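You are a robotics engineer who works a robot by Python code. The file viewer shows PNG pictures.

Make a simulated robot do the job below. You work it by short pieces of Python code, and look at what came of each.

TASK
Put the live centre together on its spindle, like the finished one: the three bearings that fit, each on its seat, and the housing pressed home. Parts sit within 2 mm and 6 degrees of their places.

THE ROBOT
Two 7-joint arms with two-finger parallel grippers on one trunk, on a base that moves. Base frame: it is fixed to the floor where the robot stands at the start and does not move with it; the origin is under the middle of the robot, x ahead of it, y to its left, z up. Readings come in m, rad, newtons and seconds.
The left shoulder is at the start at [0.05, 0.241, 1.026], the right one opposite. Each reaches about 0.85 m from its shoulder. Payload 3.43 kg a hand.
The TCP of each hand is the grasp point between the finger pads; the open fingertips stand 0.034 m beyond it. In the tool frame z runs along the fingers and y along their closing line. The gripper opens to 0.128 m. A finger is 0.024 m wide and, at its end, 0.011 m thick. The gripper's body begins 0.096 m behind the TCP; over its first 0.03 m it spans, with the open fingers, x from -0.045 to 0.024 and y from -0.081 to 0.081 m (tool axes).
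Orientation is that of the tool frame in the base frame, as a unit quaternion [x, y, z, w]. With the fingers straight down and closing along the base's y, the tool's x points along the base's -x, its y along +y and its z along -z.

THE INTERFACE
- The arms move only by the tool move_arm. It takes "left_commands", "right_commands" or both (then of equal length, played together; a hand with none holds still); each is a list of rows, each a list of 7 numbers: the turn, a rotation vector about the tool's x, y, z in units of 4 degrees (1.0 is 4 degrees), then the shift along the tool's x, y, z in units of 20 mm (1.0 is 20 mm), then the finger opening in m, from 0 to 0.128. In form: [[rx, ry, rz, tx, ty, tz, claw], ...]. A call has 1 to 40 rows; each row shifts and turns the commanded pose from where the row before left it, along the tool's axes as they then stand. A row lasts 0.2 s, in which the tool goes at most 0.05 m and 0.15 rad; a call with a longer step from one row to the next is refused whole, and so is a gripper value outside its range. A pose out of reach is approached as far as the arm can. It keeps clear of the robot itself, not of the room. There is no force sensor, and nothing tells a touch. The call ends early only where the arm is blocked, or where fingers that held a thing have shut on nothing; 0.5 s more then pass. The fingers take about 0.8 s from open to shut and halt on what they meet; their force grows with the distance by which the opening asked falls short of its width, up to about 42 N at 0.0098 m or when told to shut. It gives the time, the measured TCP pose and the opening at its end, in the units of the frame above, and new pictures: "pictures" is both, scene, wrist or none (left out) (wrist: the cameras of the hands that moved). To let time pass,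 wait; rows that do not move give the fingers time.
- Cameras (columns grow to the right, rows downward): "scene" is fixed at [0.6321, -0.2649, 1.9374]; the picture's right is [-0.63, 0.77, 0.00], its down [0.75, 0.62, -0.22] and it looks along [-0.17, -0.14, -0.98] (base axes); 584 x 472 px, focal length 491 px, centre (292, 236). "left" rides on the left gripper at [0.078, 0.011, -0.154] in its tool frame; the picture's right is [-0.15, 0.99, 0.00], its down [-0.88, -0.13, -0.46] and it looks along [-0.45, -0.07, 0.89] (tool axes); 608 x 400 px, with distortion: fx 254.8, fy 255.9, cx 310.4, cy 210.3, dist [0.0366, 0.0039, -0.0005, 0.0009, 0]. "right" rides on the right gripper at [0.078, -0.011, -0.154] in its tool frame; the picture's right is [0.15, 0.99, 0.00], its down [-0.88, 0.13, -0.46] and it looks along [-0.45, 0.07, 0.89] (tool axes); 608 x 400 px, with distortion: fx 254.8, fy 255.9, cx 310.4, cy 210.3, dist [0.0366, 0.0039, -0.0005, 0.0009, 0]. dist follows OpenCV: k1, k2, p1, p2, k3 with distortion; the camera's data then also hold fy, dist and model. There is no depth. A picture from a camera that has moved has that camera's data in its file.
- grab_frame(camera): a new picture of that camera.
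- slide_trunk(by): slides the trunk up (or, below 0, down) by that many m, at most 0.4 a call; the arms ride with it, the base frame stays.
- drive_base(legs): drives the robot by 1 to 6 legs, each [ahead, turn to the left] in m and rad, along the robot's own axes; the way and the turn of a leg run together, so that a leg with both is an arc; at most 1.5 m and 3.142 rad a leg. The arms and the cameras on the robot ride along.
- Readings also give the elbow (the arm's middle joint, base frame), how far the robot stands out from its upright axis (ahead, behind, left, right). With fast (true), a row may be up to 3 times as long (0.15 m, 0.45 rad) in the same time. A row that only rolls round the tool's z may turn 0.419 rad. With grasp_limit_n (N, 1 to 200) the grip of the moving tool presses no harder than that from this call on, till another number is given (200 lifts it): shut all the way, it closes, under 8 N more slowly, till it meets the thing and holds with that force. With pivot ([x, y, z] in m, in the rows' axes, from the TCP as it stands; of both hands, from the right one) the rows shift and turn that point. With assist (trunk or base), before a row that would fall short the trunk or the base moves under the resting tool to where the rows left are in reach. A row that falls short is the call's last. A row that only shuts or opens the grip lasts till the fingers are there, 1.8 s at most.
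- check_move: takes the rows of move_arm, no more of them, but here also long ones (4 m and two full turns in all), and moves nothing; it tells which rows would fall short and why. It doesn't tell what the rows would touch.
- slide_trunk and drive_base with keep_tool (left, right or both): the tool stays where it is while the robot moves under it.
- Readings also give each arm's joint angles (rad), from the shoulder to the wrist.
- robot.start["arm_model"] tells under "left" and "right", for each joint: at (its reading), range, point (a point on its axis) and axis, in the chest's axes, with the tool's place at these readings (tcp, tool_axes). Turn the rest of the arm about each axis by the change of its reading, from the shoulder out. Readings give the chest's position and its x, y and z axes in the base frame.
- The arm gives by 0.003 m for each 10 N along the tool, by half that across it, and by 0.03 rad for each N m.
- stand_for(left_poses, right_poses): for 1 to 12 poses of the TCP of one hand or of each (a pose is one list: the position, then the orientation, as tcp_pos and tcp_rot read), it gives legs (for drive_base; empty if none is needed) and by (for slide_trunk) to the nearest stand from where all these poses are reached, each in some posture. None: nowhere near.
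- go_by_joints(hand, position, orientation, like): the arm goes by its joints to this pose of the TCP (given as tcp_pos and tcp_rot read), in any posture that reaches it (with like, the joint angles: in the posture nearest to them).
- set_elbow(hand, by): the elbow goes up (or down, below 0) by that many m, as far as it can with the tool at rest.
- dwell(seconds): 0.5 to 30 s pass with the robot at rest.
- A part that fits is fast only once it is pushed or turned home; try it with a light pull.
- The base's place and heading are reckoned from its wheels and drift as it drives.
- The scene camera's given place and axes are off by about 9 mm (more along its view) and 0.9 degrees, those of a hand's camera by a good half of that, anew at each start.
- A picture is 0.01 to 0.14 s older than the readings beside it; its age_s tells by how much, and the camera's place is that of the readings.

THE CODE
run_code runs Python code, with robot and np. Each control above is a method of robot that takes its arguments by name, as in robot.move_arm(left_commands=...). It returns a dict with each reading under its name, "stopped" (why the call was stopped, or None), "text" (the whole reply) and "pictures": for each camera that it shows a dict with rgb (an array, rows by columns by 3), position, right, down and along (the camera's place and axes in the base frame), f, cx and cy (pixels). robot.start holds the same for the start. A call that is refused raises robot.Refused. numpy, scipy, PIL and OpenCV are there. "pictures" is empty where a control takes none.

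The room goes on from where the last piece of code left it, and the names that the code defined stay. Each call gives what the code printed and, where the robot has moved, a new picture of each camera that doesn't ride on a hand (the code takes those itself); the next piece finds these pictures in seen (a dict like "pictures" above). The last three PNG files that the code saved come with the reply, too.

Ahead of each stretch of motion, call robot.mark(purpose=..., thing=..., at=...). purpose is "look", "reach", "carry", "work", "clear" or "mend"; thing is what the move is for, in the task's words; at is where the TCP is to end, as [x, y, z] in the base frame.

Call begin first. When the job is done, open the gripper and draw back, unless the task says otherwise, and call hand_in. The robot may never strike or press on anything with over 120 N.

Request:
begin()

```text
The code runs in /workdir/runs/start0.
t: 0.0
left_tcp_pos: [0.3707, -0.0307, 1.1315]
left_tcp_rot: [0.0, 1.0, 0.0, 0.0]
left_opening: 0.128
left_joint angles: [2.276, 0.0, -1.382, 1.093, 2.168, -2.011, 1.299]
left_elbow: [0.2848, 0.22, 1.2309]
right_tcp_pos: [0.2813, -0.4328, 1.1325]
right_tcp_rot: [0.0, 1.0, 0.0, -0.001]
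right_opening: 0.128
right_joint angles: [0.248, 2.265, 0.279, 1.595, 2.344, -2.011, 0.216]
right_elbow: [0.0228, -0.4772, 1.2265]
trunk travel left (down, up): [-0.198, 0.203]
robot x, y, heading: [-0.0026, 0.0003, 0.001]
stands out: [0.416, 0.28, 0.293, 0.544]
chest position: [-0.0004, 0.0, 1.0267]
chest axes: [[1.0, 0.0, 0.0], [0.0, 1.0, 0.0], [0.0, 0.0, 1.0]]
at 0 s; pictures: scene
```

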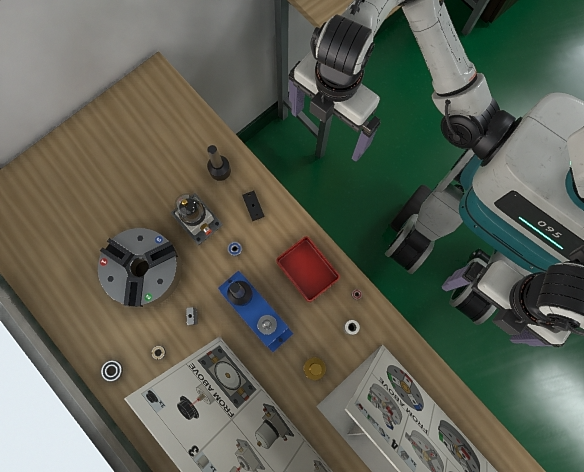

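```python
from PIL import Image
import cv2
print(robot.start.keys())
print(robot.start['arm_model'])
P={}
for c in ['scene','left','right']:
    r=robot.grab_frame(camera=c)
    p=r['pictures'][c]; P[c]=p
    print(c,{k:v for k,v in p.items() if k!='rgb'})
    im=Image.fromarray(p['rgb']); im=im.resize((im.width*2,im.height*2),Image.LANCZOS); im.save(c+'.png')
```

```text
dict_keys(['stopped', 'text', 't', 'left_tcp_pos', 'left_tcp_rot', 'left_opening', 'left_joint angles', 'left_elbow', 'right_tcp_pos', 'right_tcp_rot', 'right_opening', 'right_joint angles', 'right_elbow', 'trunk travel left (down, up)', 'robot x, y, heading', 'stands out', 'chest position', 'chest axes', 'pictures', 'arm_model'])
{'left': {'at': [2.27521, -0.00017, -1.38195, 1.09188, 2.1677, -2.0101, 1.29887], 'range': [[-1.15192, 2.96706], [-0.40143, 2.56563], [-2.56563, 2.56563], [0.03491, 2.51327], [-2.86234, 2.86234], [-2.00713, 2.00713], [-3.00197, 3.00197]], 'point': [[0.05, 0.1767, 0.0], [0.05, 0.2411, 0.0], [0.1209, 0.2411, 0.0602], [0.2838, 0.2215, 0.2036], [0.3218, 0.1468, 0.2546], [0.3714, -0.031, 0.3414], [0.3714, -0.031, 0.2864]], 'axis': [[0.0, -1.0, 0.0], [-0.6475, 0.0, 0.762], [-0.762, 0.0001, -0.6475], [0.636, -0.1877, -0.7485], [-0.2431, 0.8718, -0.4253], [-0.9632, -0.2687, -0.0001], [-0.0001, 0.0, 1.0]], 'slides': [False, False, False, False, False, False, False], 'tcp': [0.3714, -0.031, 0.1054], 'tool_axes': [[-1.0, -0.0001, -0.0001], [-0.0001, 1.0, 0.0], [0.0001, 0.0, -1.0]]}, 'right': {'at': [0.24819, 2.26561, 0.2789, 1.5961, 2.34328, -2.00992, 0.21694], 'range': [[-1.15192, 2.96706], [-0.40143, 2.56563], [-2.56563, 2.56563], [0.03491, 2.51327], [-2.86234, 2.86234], [-2.00713, 2.00713], [-3.00197, 3.00197]], 'point': [[0.05, -0.1768, 0.0], [0.05, -0.2412, 0.0], [0.0354, -0.3126,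 0.0577], [0.0188, -0.4758, 0.2012], [0.101, -0.4723, 0.2547], [0.2812, -0.4324, 0.3414], [0.2812, -0.4323, 0.2864]], 'axis': [[0.0, -1.0, 0.0], [-0.9694, 0.0, -0.2456], [-0.1573, -0.7682, 0.6206], [-0.4483, 0.6155, 0.6483], [0.8837, 0.1956, 0.4253], [0.2162, -0.9763, -0.0002], [0.0001, 0.0002, -1.0]], 'slides': [False, False, False, False, False, False, False], 'tcp': [0.2813, -0.4323, 0.1054], 'tool_axes': [[-1.0, -0.001, -0.0001], [-0.001, 1.0, 0.0002], [0.0001, 0.0002, -1.0]]}}
scene {'position': array([ 0.6321, -0.2649,  1.9374]), 'right': array([-0.6347,  0.7727,  0.    ]), 'down': array([ 0.7541,  0.6194, -0.2182]), 'along': array([-0.1686, -0.1385, -0.9759]), 'f': 491.1, 'cx': 292.0, 'cy': 236.0, 'age_s': 0.111}
left {'position': array([ 0.2938, -0.0204,  1.2856]), 'right': array([ 1.460e-01,  9.893e-01, -2.000e-04]), 'down': array([ 0.88  , -0.1298,  0.4569]), 'along': array([ 0.452 , -0.0669, -0.8895]), 'f': 254.8, 'cx': 310.4, 'cy': 210.3, 'fy': 255.9, 'dist': array([ 0.0366,  0.0039, -0.0005,  0.0009,  0.    ]), 'model': 'radial', 'age_s': 0.052}
right {'position': array([ 0.2034, -0.4446,  1.2853]), 'right': array([-1.465e-01,  9.892e-01,  7.000e-04]), 'down': array([0.8804, 0.1301, 0.4562]), 'along': array([ 0.4512,  0.0675, -0.8899]), 'f': 254.8, 'cx': 310.4, 'cy': 210.3, 'fy': 255.9, 'dist': array([ 0.0366,  0.0039, -0.0005,  0.0009,  0.    ]), 'model': 'radial', 'age_s': 0.045}
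at 0 s; pictures: scene.png, left.png, right.png
```

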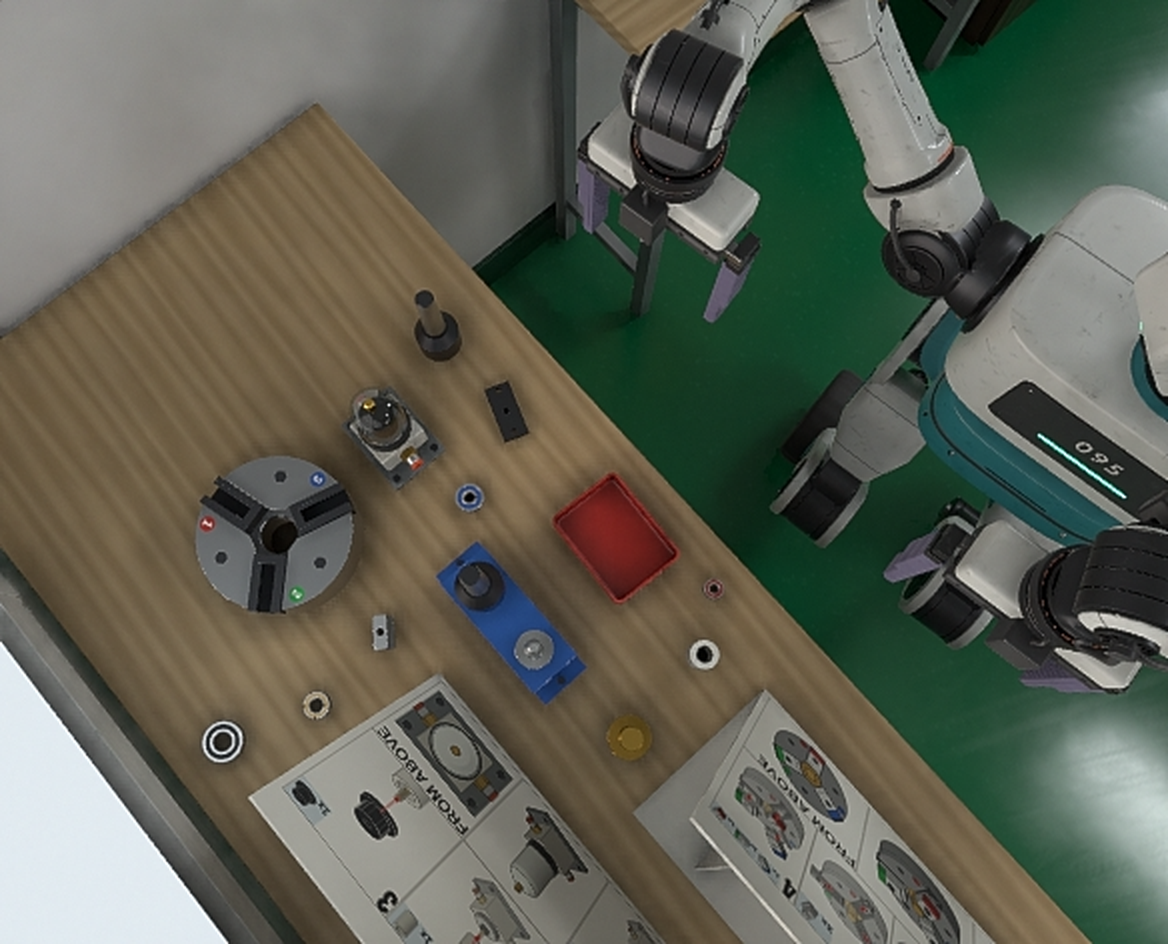

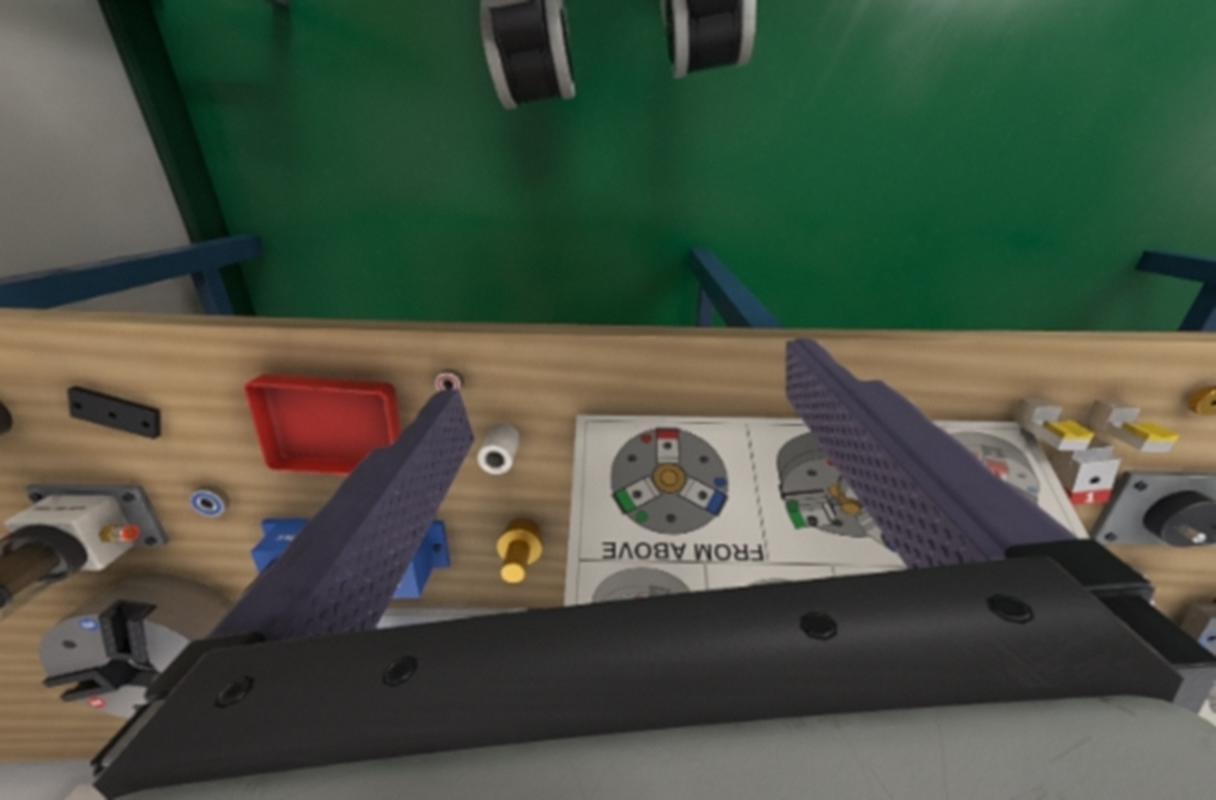

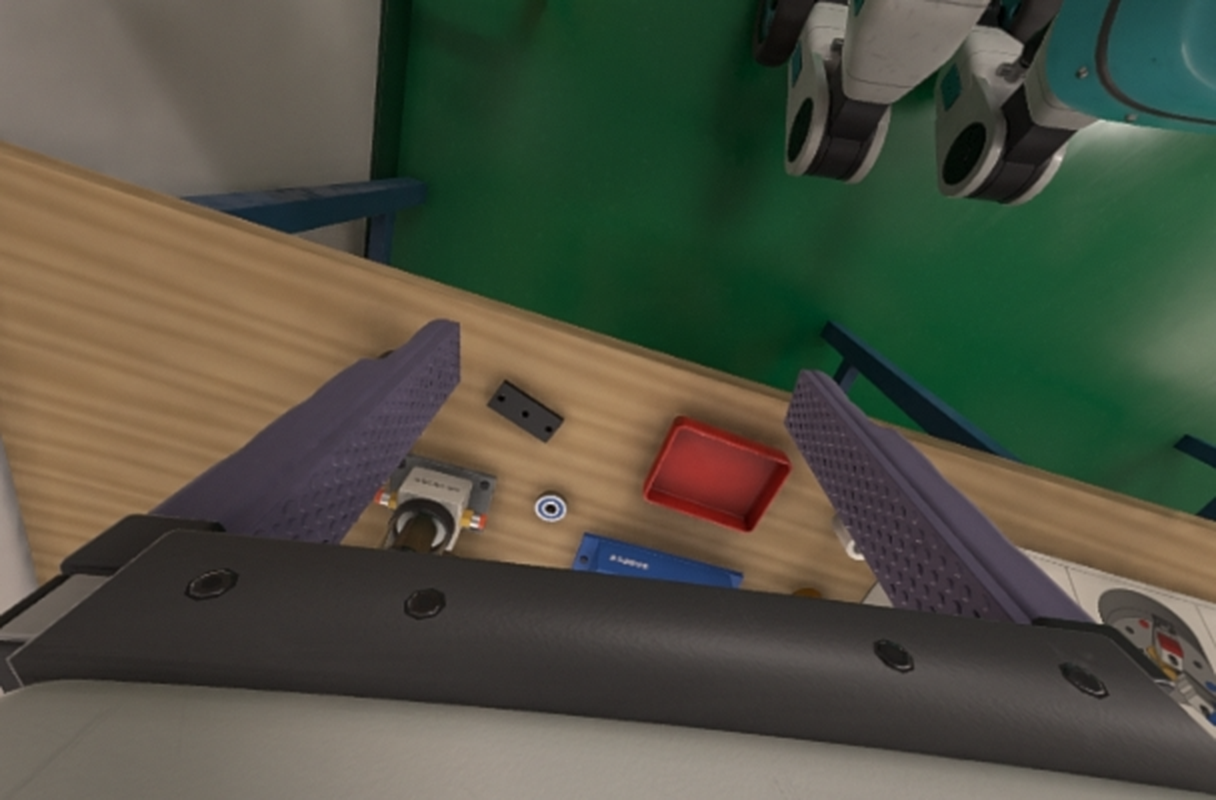

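```python
def crop(p,box,s,name):
    a=p['rgb'] if isinstance(p,dict) else p
    im=Image.fromarray(a).crop(box); im=im.resize((int(im.width*s),int(im.height*s)),Image.BICUBIC); im.save(name)
fr=[robot.grab_frame(camera='scene')['pictures']['scene']['rgb'].astype(float) for i in range(8)]
print(np.std(fr,axis=0).mean())
S0=np.mean(fr,axis=0).round().astype(np.uint8)
crop(S0,(190,220,390,400),6,'a.png')
crop(S0,(160,130,290,270),8,'b.png')
crop(S0,(80,290,220,400),8,'c.png')
```

```text
0.7082770869957128
at 0 s; pictures: a.png, b.png, c.png
```

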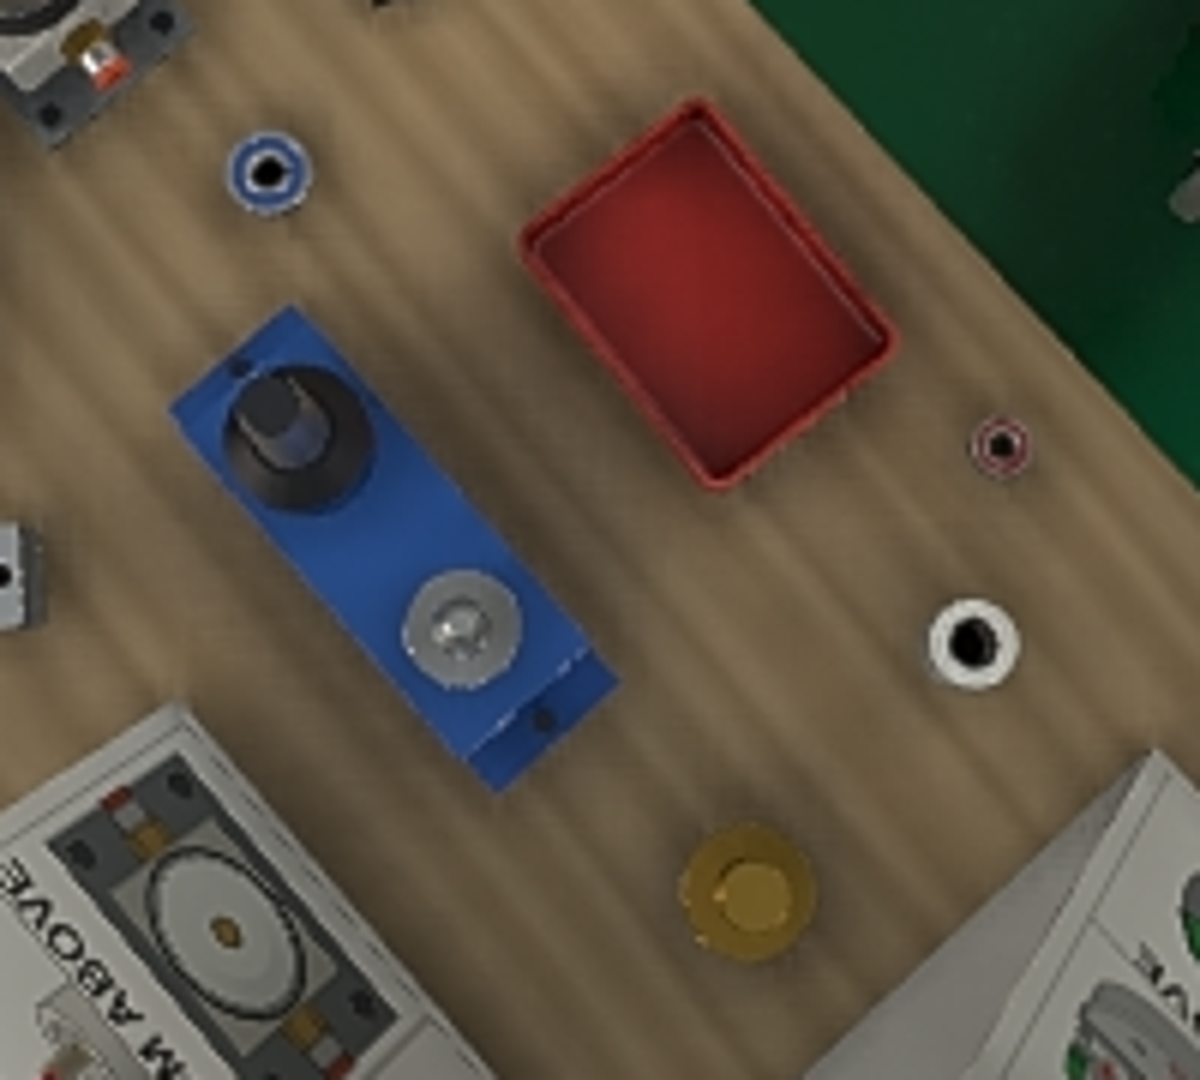

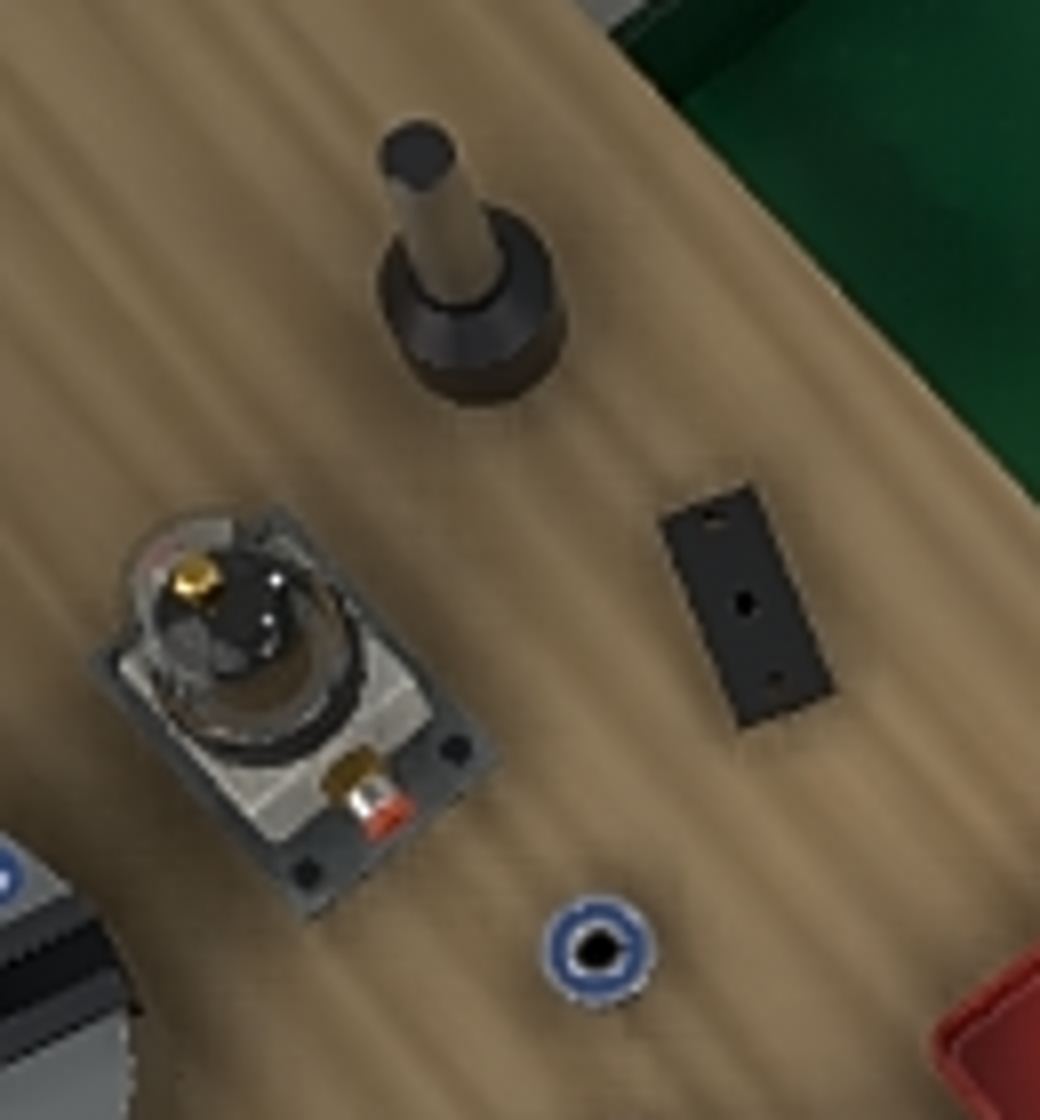

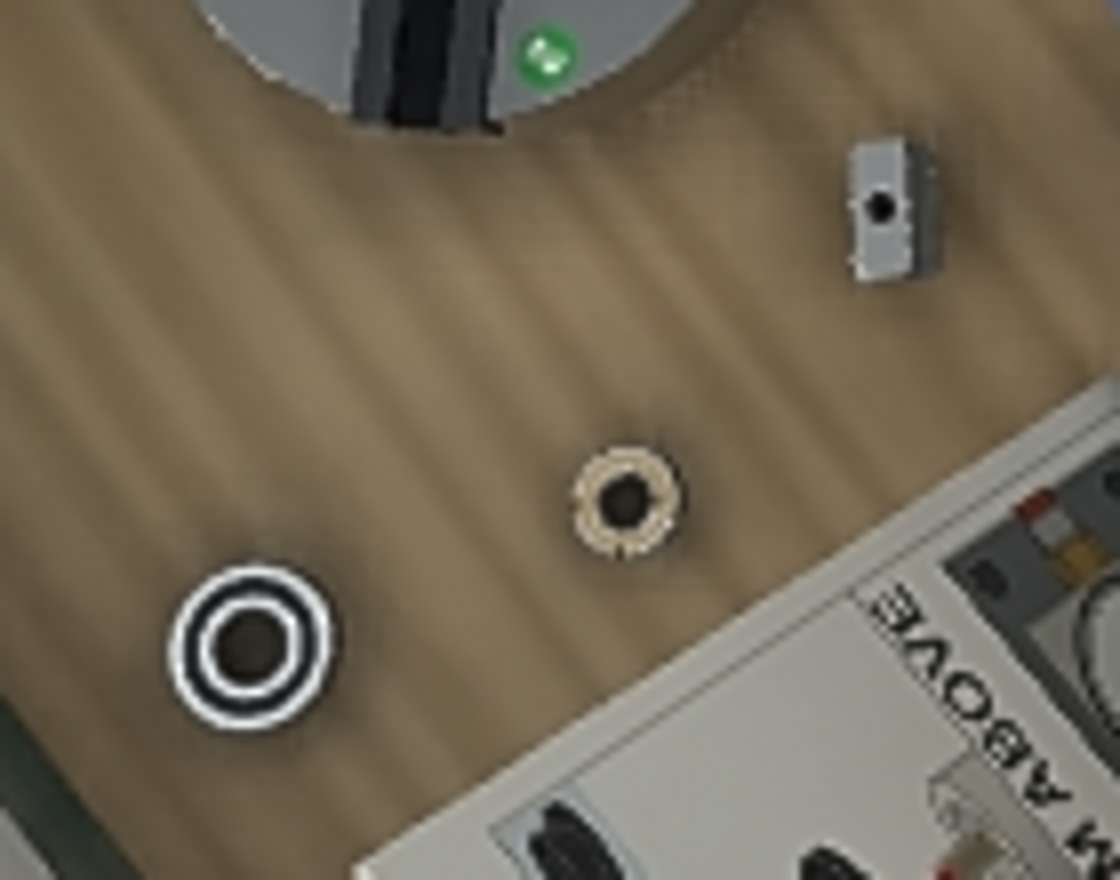

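```python
from scipy.spatial.transform import Rotation as Rot
from scipy.optimize import least_squares
np.set_printoptions(precision=4,suppress=True,linewidth=160)
def camR(p):
    M=np.array([p['right'],p['down'],p['along']]).T
    U,_,Vt=np.linalg.svd(M); return U@Vt
def Kof(p): return np.array([[p['f'],0,p['cx']],[0,p.get('fy',p['f']),p['cy']],[0,0,1.]])
def Dof(p): return np.array(p.get('dist',np.zeros(5)),float)
def ray(p,uv):
    n=cv2.undistortPoints(np.array([[uv]],float),Kof(p),Dof(p))[0,0]
    d=camR(p)@np.array([n[0],n[1],1]); return np.array(p['position']),d/np.linalg.norm(d)
def onz(p,uv,z):
    o,d=ray(p,uv); return o+d*(z-o[2])/d[2]
def proj(p,X):
    X=np.atleast_2d(X); Xc=(X-p['position'])@camR(p)
    uv,_=cv2.projectPoints(Xc.astype(float),np.zeros(3),np.zeros(3),Kof(p),Dof(p)); return uv[:,0]
def tri(obs):
    A=np.zeros((3,3));b=np.zeros(3)
    for p,uv in obs:
        o,d=ray(p,uv); M=np.eye(3)-np.outer(d,d); A+=M;b+=M@o
    X=np.linalg.solve(A,b); return X,[ (proj(p,X)[0]-uv).round(1) for p,uv in obs]
def grab(c,n=6):
    fr=[robot.grab_frame(camera=c)['pictures'][c] for i in range(n)]
    p=dict(fr[-1]); p['rgb']=np.mean([f['rgb'].astype(float) for f in fr],axis=0).round().astype(np.uint8); return p
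L0=grab('left');R0=grab('right');SC=dict(P['scene']);SC['rgb']=S0
print('blue',tri([(SC,(234.3,248.4)),(L0,(103.5,251)),(R0,(275,254))]))
print('red',tri([(SC,(356.4,293.8)),(L0,(224,191))]))
print('plate',tri([(SC,(252.5,204.8)),(L0,(56,207.3)),(R0,(262.3,206.7))]))
print('plate LR',tri([(L0,(56,207.3)),(R0,(262.3,206.7))]))
print('blue LR',tri([(L0,(103.5,251)),(R0,(275,254))]))
crop(L0,(60,160,300,320),5,'a.png')
crop(R0,(170,160,410,320),5,'b.png')
```

```text
blue (array([ 0.5458, -0.4862,  0.8472]), [array([6.2, 3.4]), array([ 0.3, -0.6]), array([-7.8,  1.8])])
red (array([ 0.4562, -0.22  ,  0.8278]), [array([0.6, 3.1]), array([-3.5, -1.7])])
plate (array([ 0.4408, -0.5214,  0.8437]), [array([6.3, 3.3]), array([ 0.9, -1.1]), array([-9.2,  2.3])])
plate LR (array([ 0.4319, -0.5035,  0.8585]), [array([ 0.2, -3.2]), array([-0.9,  3. ])])
blue LR (array([ 0.5347, -0.4704,  0.86  ]), [array([ 0.4, -2.4]), array([-0.6,  2.2])])
at 0 s; pictures: a.png, b.png
```

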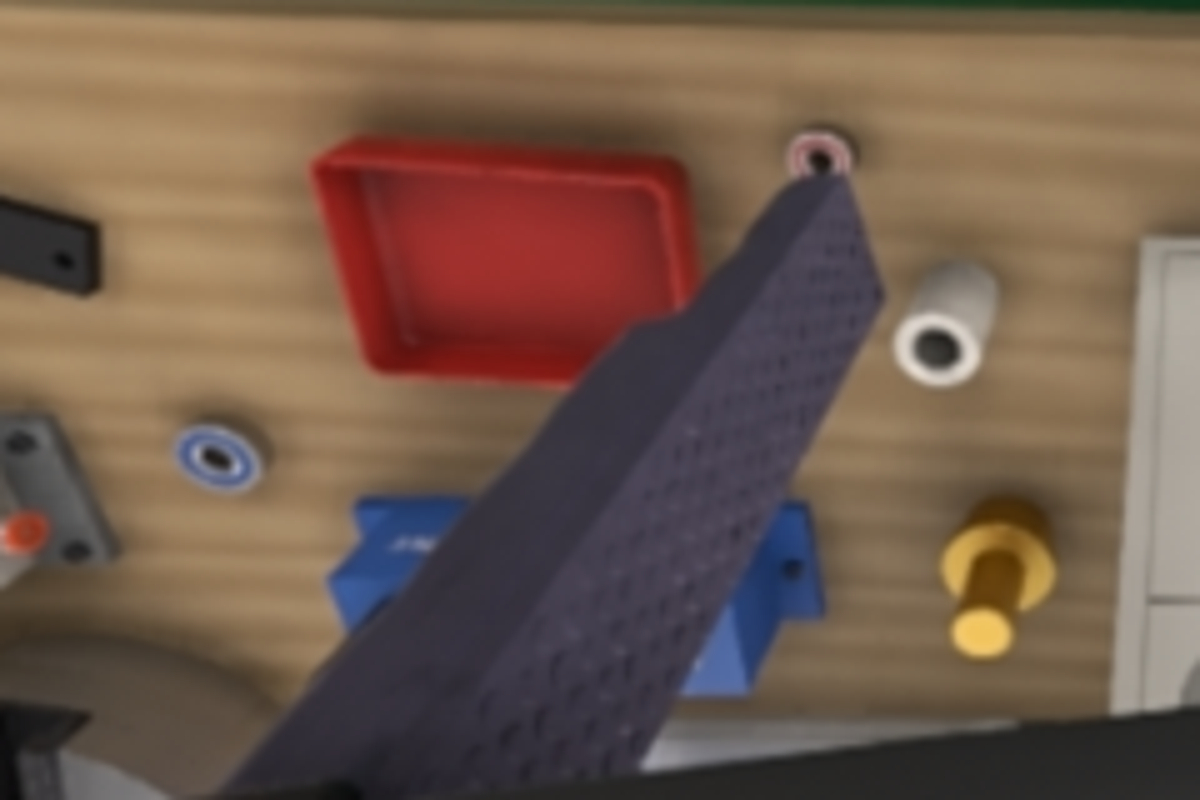

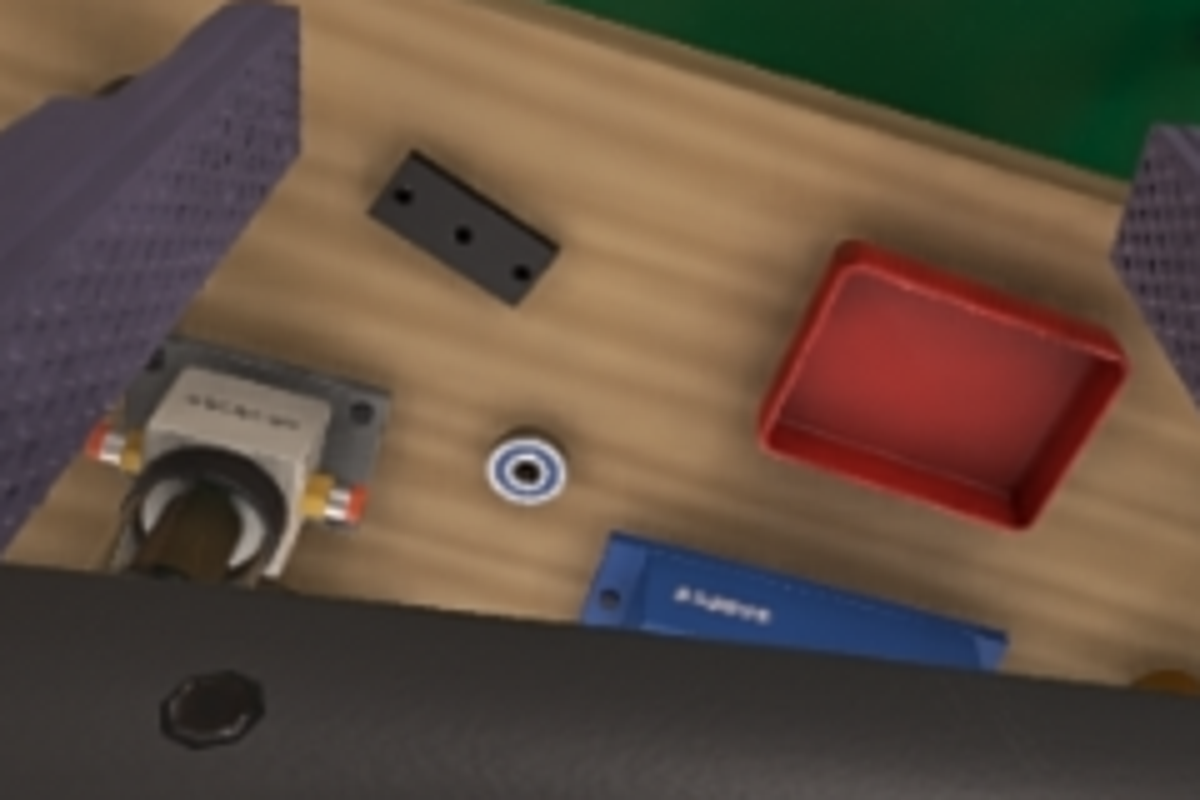

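```python
for n,uv,z in [('big',(111,370.4),.855),('thrust',(157.8,352.2),.85),('blue',(234.3,248.4),.85),('red',(356.4,293.8),.85),('white',(351.8,327),.88),('spindle',(266.7,324.4),.90),('fin',(239.3,292.6),.93),('housing',(219.3,169),.84),('brass',(314,368),.86),('chuck',(137,267),.9),('pump',(193,213),.9),('block',(189.5,315.5),.87),('sheet1a',(219.5,337),.84),('sheet1b',(124,398),.98),('sheet2a',(382,344.5),.84),('sheet2b',(345,410),.98)]:
    X=onz(SC,uv,z); print(n,X,'mm/px',(X-SC['position'])@SC['along']/SC['f']*1000)
q=[0,1,0,0]
print(robot.stand_for(right_poses=[[0.9,-0.53,0.88]+q,[0.81,-0.47,0.88]+q,[0.45,-0.22,0.88]+q,[0.62,-0.32,1.05]+q,[0.42,-0.64,0.92]+q])['text'])
```

```text
big [ 0.9161 -0.5301  0.855 ] mm/px 2.1282261217953713
thrust [ 0.8261 -0.4798  0.85  ] mm/px 2.1548806200112147
blue [ 0.549  -0.5016  0.85  ] mm/px 2.256137927129469
red [ 0.455  -0.2261  0.85  ] mm/px 2.2106955352831394
white [ 0.5217 -0.1917  0.88  ] mm/px 2.11850558715086
spindle [ 0.6319 -0.3332  0.9   ] mm/px 2.0808042120025947
fin [ 0.6184 -0.4159  0.93  ] mm/px 2.04915050087576
housing [ 0.4262 -0.6562  0.84  ] mm/px 2.3617817198160087
brass [ 0.638  -0.1997  0.86  ] mm/px 2.120569671859599
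chuck [ 0.7152 -0.6247  0.9   ] mm/px 2.134429491898499
pump [ 0.5505 -0.6122  0.9   ] mm/px 2.1874559739390262
block [ 0.7228 -0.4755  0.87  ] mm/px 2.1493532435191747
sheet1a [ 0.7183 -0.3995  0.84  ] mm/px 2.1890821010325663
sheet1b [ 0.9037 -0.4463  0.98  ] mm/px 1.8604203936181392
sheet2a [ 0.5053 -0.1149  0.84  ] mm/px 2.181952013325338
sheet2b [ 0.6594 -0.1155  0.98  ] mm/px 1.8509943005654013
legs: [[0.0, -1.19], [0.4039, 0.0], [0.0, 2.238]]
by: 0.0
at 0 s; pictures: scene
```

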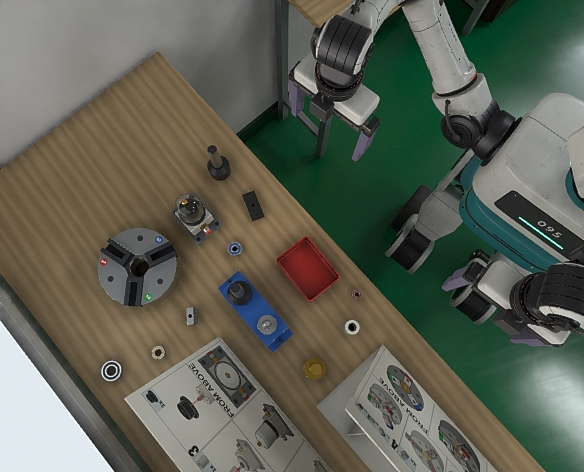

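```python
print('edge',[onz(SC,uv,.84)[:2] for uv in [(158,52),(240,139),(316,222),(546,471)]])
print('edge L',[onz(L0,uv,.84)[:2] for uv in [(10,157),(200,163),(380,166),(600,168)]])
print('edge R',[onz(R0,uv,.84)[:2] for uv in [(10,77),(200,139),(380,193),(600,253)]])
print('far edge',[onz(SC,uv,.84)[:2] for uv in [(0,273),(150,470),(0,170)]])
print('legs L',[onz(L0,uv,0)[:2] for uv in [(350,126),(129,123),(570,131)]])
print('legs R',[onz(R0,uv,0)[:2] for uv in [(211,95),(414,164),(590,222)]])
print('wall R',[onz(R0,uv,0)[:2] for uv in [(205,5),(200,80)]], 'S',[onz(SC,uv,0)[:2] for uv in [(243,140),(277,118)]])
print('cart legs',[onz(SC,uv,0)[:2] for uv in [(283,118),(320,157),(466,33)]])
print('wheels S',[onz(SC,uv,.08)[:2] for uv in [(410,250),(472,303),(405,210)]])
print('wheels L',[onz(L0,uv,.08)[:2] for uv in [(265,52),(355,37)]],'R',[onz(R0,uv,.08)[:2] for uv in [(415,89),(490,99)]])
for z in [0.8,0.9,1.0,1.1]:
    print(z,'chest front',[onz(SC,uv,z)[:2] for uv in [(460,205),(470,228),(500,252),(530,270),(550,228)]],'R',[onz(R0,uv,z)[:2] for uv in [(520,45),(545,59),(600,65)]])
crop(S0,(370,60,584,380),4,'a.png')
crop(R0,(350,0,608,130),4,'b.png')
```

```text
edge [array([ 0.2909, -0.9785]), array([ 0.3376, -0.668 ]), array([ 0.3819, -0.3989]), array([0.4939, 0.3015])]
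edge L [array([ 0.3459, -0.544 ]), array([ 0.3981, -0.235 ]), array([0.4503, 0.0829]), array([0.5125, 0.4533])]
edge R [array([ 0.2764, -0.8828]), array([ 0.3223, -0.617 ]), array([ 0.3737, -0.2859]), array([0.4396, 0.1864])]
far edge [array([ 0.9258, -0.8746]), array([ 1.0124, -0.3328]), array([ 0.7567, -1.0546])]
legs L [array([0.5243, 0.1385]), array([ 0.3639, -0.9004]), array([0.7122, 1.1534])]
legs R [array([ 0.34  , -0.8816]), array([0.5133, 0.1414]), array([0.7013, 1.1961])]
wall R [array([ 0.0228, -0.89  ]), array([ 0.2871, -0.9269])] S [array([ 0.1075, -0.9639]), array([-0.0611, -0.9172])]
cart legs [array([-0.0774, -0.8974]), array([-0.0395, -0.6646]), array([-0.9105, -0.529 ])]
wheels S [array([ 0.0655, -0.1423]), array([0.081 , 0.1585]), array([-0.0508, -0.2524])]
wheels L [array([ 0.1807, -0.1874]), array([0.1851, 0.1704])] R [array([ 0.183 , -0.0004]), array([0.1791, 0.3246])]
0.8 chest front [array([ 0.1198, -0.1624]), array([ 0.1514, -0.1111]), array([ 0.1544, -0.0231]), array([0.1455, 0.0552]), array([0.0304, 0.0362])] R [array([ 0.1167, -0.1271]), array([ 0.1296, -0.0792]), array([0.1283, 0.0074])]
0.9 chest front [array([ 0.1649, -0.1714]), array([ 0.1937, -0.1246]), array([ 0.1964, -0.0444]), array([0.1883, 0.027 ]), array([0.0833, 0.0097])] R [array([ 0.1346, -0.1926]), array([ 0.1448, -0.1545]), array([ 0.1438, -0.0857])]
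1.0 chest front [array([ 0.2099, -0.1804]), array([ 0.2359, -0.1381]), array([ 0.2384, -0.0656]), array([ 0.231 , -0.0011]), array([ 0.1362, -0.0168])] R [array([ 0.1525, -0.258 ]), array([ 0.16  , -0.2298]), array([ 0.1593, -0.1789])]
1.1 chest front [array([ 0.2549, -0.1894]), array([ 0.2782, -0.1517]), array([ 0.2804, -0.0869]), array([ 0.2738, -0.0293]), array([ 0.1891, -0.0433])] R [array([ 0.1703, -0.3234]), array([ 0.1752, -0.3051]), array([ 0.1747, -0.272 ])]
at 0 s; pictures: a.png, b.png
```

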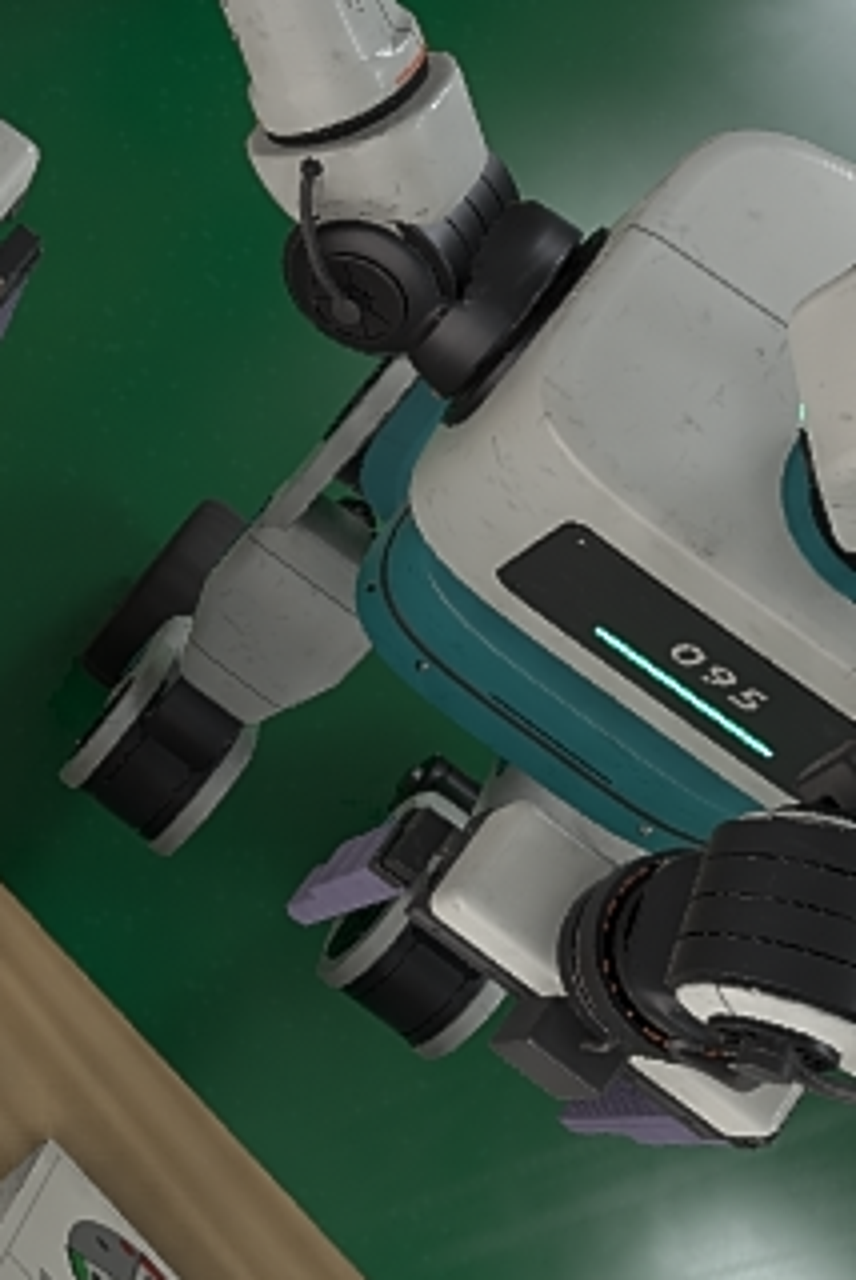

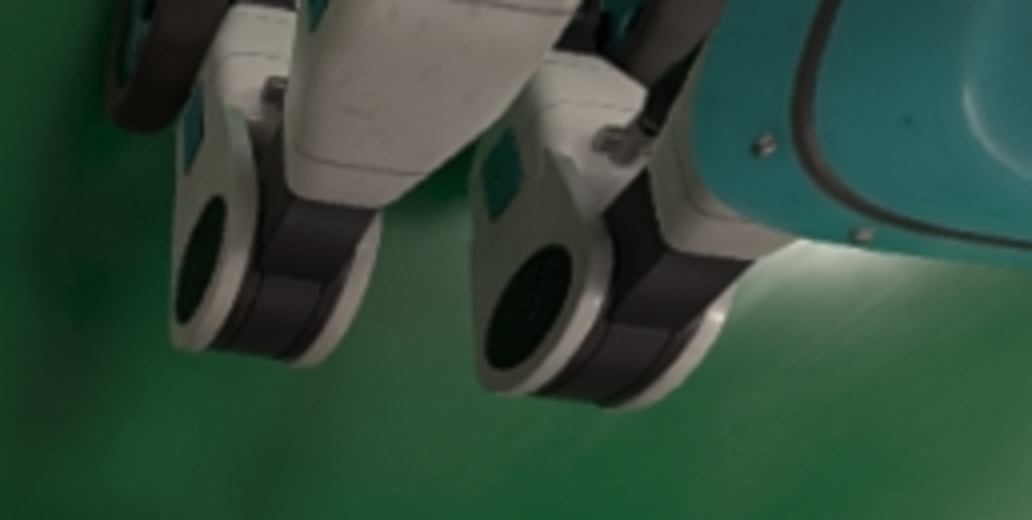

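```python
AM=robot.start['arm_model']['right']
at=np.array(AM['at']);rng=np.array(AM['range']);pts=np.array(AM['point']);axs=np.array(AM['axis']);axs/=np.linalg.norm(axs,axis=1)[:,None]
def fk(q):
    R=np.eye(3);t=np.zeros(3);J=[]
    for i in range(7):
        J.append(R@pts[i]+t)
        Ri=Rot.from_rotvec(axs[i]*(q[i]-at[i])).as_matrix(); ti=pts[i]-Ri@pts[i]
        t=R@ti+t;R=R@Ri
    return R@np.array(AM['tcp'])+t,R@np.array(AM['tool_axes']).T,np.array(J)
for e in [0.035,0.2,0.4,0.6,0.8,1.0,2.0,2.51]:
    q=at.copy();q[3]=e;J=fk(q)[2];print(e,np.linalg.norm(J[5]-J[1]))
bu=np.array([np.cos(np.radians(-9.4)),np.sin(np.radians(-9.4)),0]);bv=np.array([-bu[1],bu[0],0])
def uvz(X): return np.array([X@bu,X@bv,X[2]])
print('card1 bottom',uvz(onz(SC,(219.5,337),.84)),uvz(onz(SC,(331,470),.84)))
for z in [.95,1,1.05,1.1]: print(z,uvz(onz(SC,(124,398),z)),uvz(onz(SC,(181,470),z)))
print('card2',[uvz(tri(o)[0]) for o in [[(SC,(382,344.5)),(L0,(288,207.5))],[(SC,(404,387.5)),(L0,(334,238.5))],[(SC,(377.5,379)),(L0,(301,278))]]])
for z in [.95,1,1.05,1.1]: print(z,uvz(onz(SC,(345,410),z)))
crop(S0,(100,320,340,472),5,'a.png');crop(S0,(300,330,520,472),5,'b.png');crop(S0,(270,0,410,170),6,'c.png')
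```

```text
0.035 0.6105847643416739
0.2 0.6109214030448102
0.4 0.6057613807980211
0.6 0.5945504674572507
0.8 0.57740077608449
1.0 0.5544838247563906
2.0 0.363292800476593
2.51 0.22762254222367406
card1 bottom [ 0.7739 -0.2768  0.84  ] [0.7714 0.0838 0.84  ]
0.95 [ 0.9738 -0.2969  0.95  ] [ 0.971  -0.1244  0.95  ]
1 [ 0.9583 -0.2899  1.    ] [ 0.9556 -0.1262  1.    ]
1.05 [ 0.9427 -0.2828  1.05  ] [ 0.9402 -0.1279  1.05  ]
1.1 [ 0.9272 -0.2758  1.1   ] [ 0.9248 -0.1296  1.1   ]
card2 [array([ 0.5186, -0.0213,  0.8303]), array([0.5504, 0.0654, 0.8917]), array([0.5861, 0.0072, 0.9567])]
0.95 [ 0.6695 -0.0015  0.95  ]
1 [ 0.6694 -0.0094  1.    ]
1.05 [ 0.6693 -0.0173  1.05  ]
1.1 [ 0.6691 -0.0253  1.1   ]
at 0 s; pictures: a.png, b.png, c.png
```

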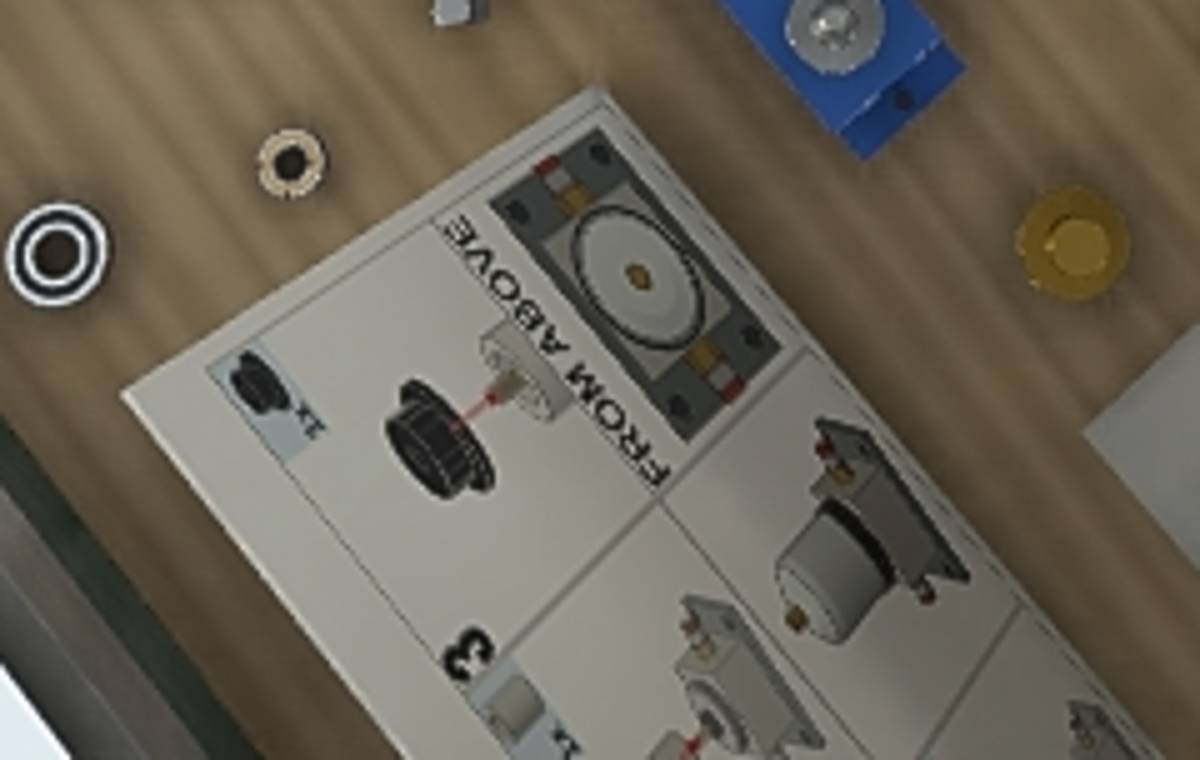

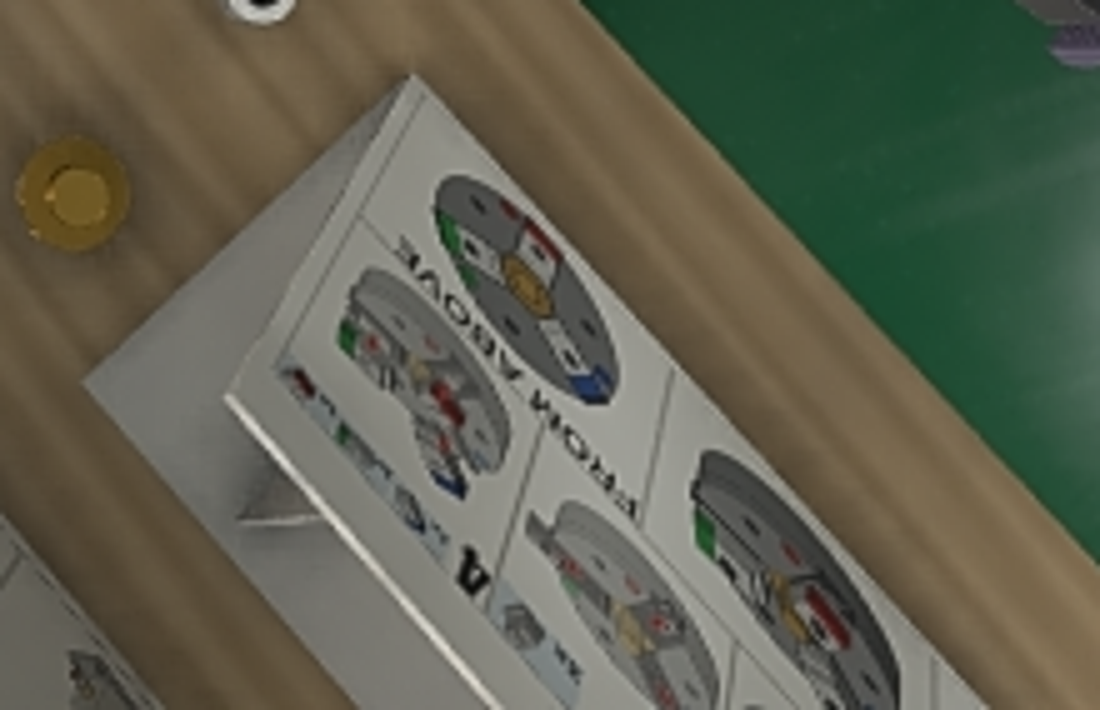

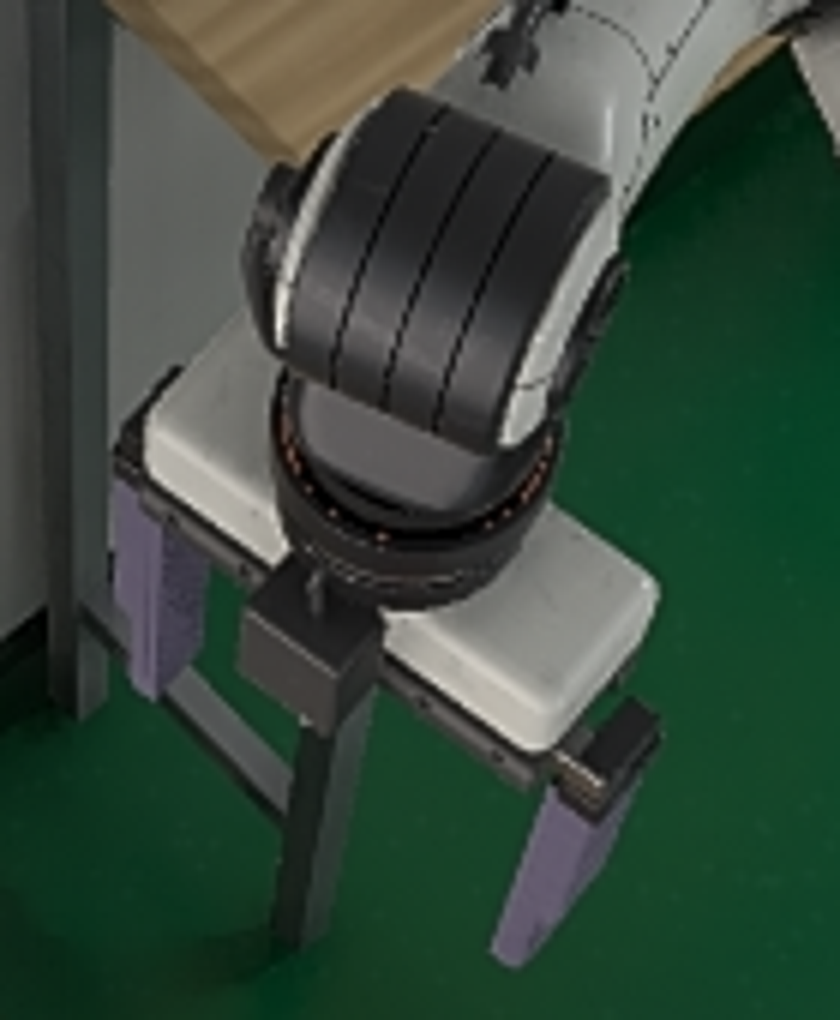

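```python
c=0.195*bu-0.175*bv
x0,y0,h0=robot.start['robot x, y, heading']
ang=np.arctan2(c[1]-y0,c[0]-x0);dist=np.hypot(c[0]-x0,c[1]-y0);hf=np.radians(33)
print(c,ang,dist)
robot.mark(purpose='reach',thing='large bearing',at=[0.91,-0.52,0.88])
r=robot.slide_trunk(by=0.11);print(r['text'])
R1=grab('right');L1=grab('left');st1=r
r=robot.drive_base(legs=[[0,float(ang-h0)],[float(dist),0],[0,float(hf-ang)]]);print(r['text'])
st=r
R2=grab('right');L2=grab('left')
crop(R2,(0,0,608,400),2,'a.png');crop(L2,(0,0,608,400),2,'b.png')
```

```text
[ 0.1638 -0.2045  0.    ] -0.8884780314705225 0.2638774464799532
t: 1.9
left_tcp_pos: [0.3715, -0.0306, 1.2413]
left_tcp_rot: [0.0, 1.0, 0.0, 0.0]
left_opening: 0.128
left_joint angles: [2.274, 0.002, -1.382, 1.096, 2.168, -2.009, 1.302]
left_elbow: [0.285, 0.2225, 1.3391]
right_tcp_pos: [0.28, -0.4327, 1.2403]
right_tcp_rot: [0.0, 1.0, 0.0, -0.001]
right_opening: 0.128
right_joint angles: [0.25, 2.264, 0.278, 1.599, 2.342, -2.009, 0.218]
right_elbow: [0.0193, -0.4785, 1.3393]
trunk travel left (down, up): [-0.308, 0.093]
robot x, y, heading: [-0.0026, 0.0003, 0.001]
stands out: [0.417, 0.28, 0.293, 0.544]
chest position: [-0.0006, -0.0006, 1.1358]
chest axes: [[1.0, 0.0, -0.0001], [0.0, 1.0, 0.0001], [0.0001, -0.0001, 1.0]]
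t: 9.8
left_tcp_pos: [0.4879, -0.0329, 1.2415]
left_tcp_rot: [-0.293, 0.956, 0.0, 0.0]
left_opening: 0.128
left_joint angles: [2.272, 0.002, -1.379, 1.098, 2.166, -2.009, 1.304]
left_elbow: [0.2785, 0.1292, 1.3408]
right_tcp_pos: [0.6375, -0.4148, 1.2421]
right_tcp_rot: [-0.293, 0.956, 0.0, 0.0]
right_opening: 0.128
right_joint angles: [0.248, 2.265, 0.279, 1.597, 2.344, -2.009, 0.218]
right_elbow: [0.446, -0.597, 1.3382]
trunk travel left (down, up): [-0.308, 0.093]
robot x, y, heading: [0.1636, -0.2121, 0.597]
stands out: [0.416, 0.28, 0.293, 0.544]
chest position: [0.1635, -0.2136, 1.137]
chest axes: [[0.829, 0.5592, 0.0001], [-0.5592, 0.829, 0.0002], [0.0, -0.0003, 1.0]]
at 10 s; pictures: scene, a.png, b.png
```

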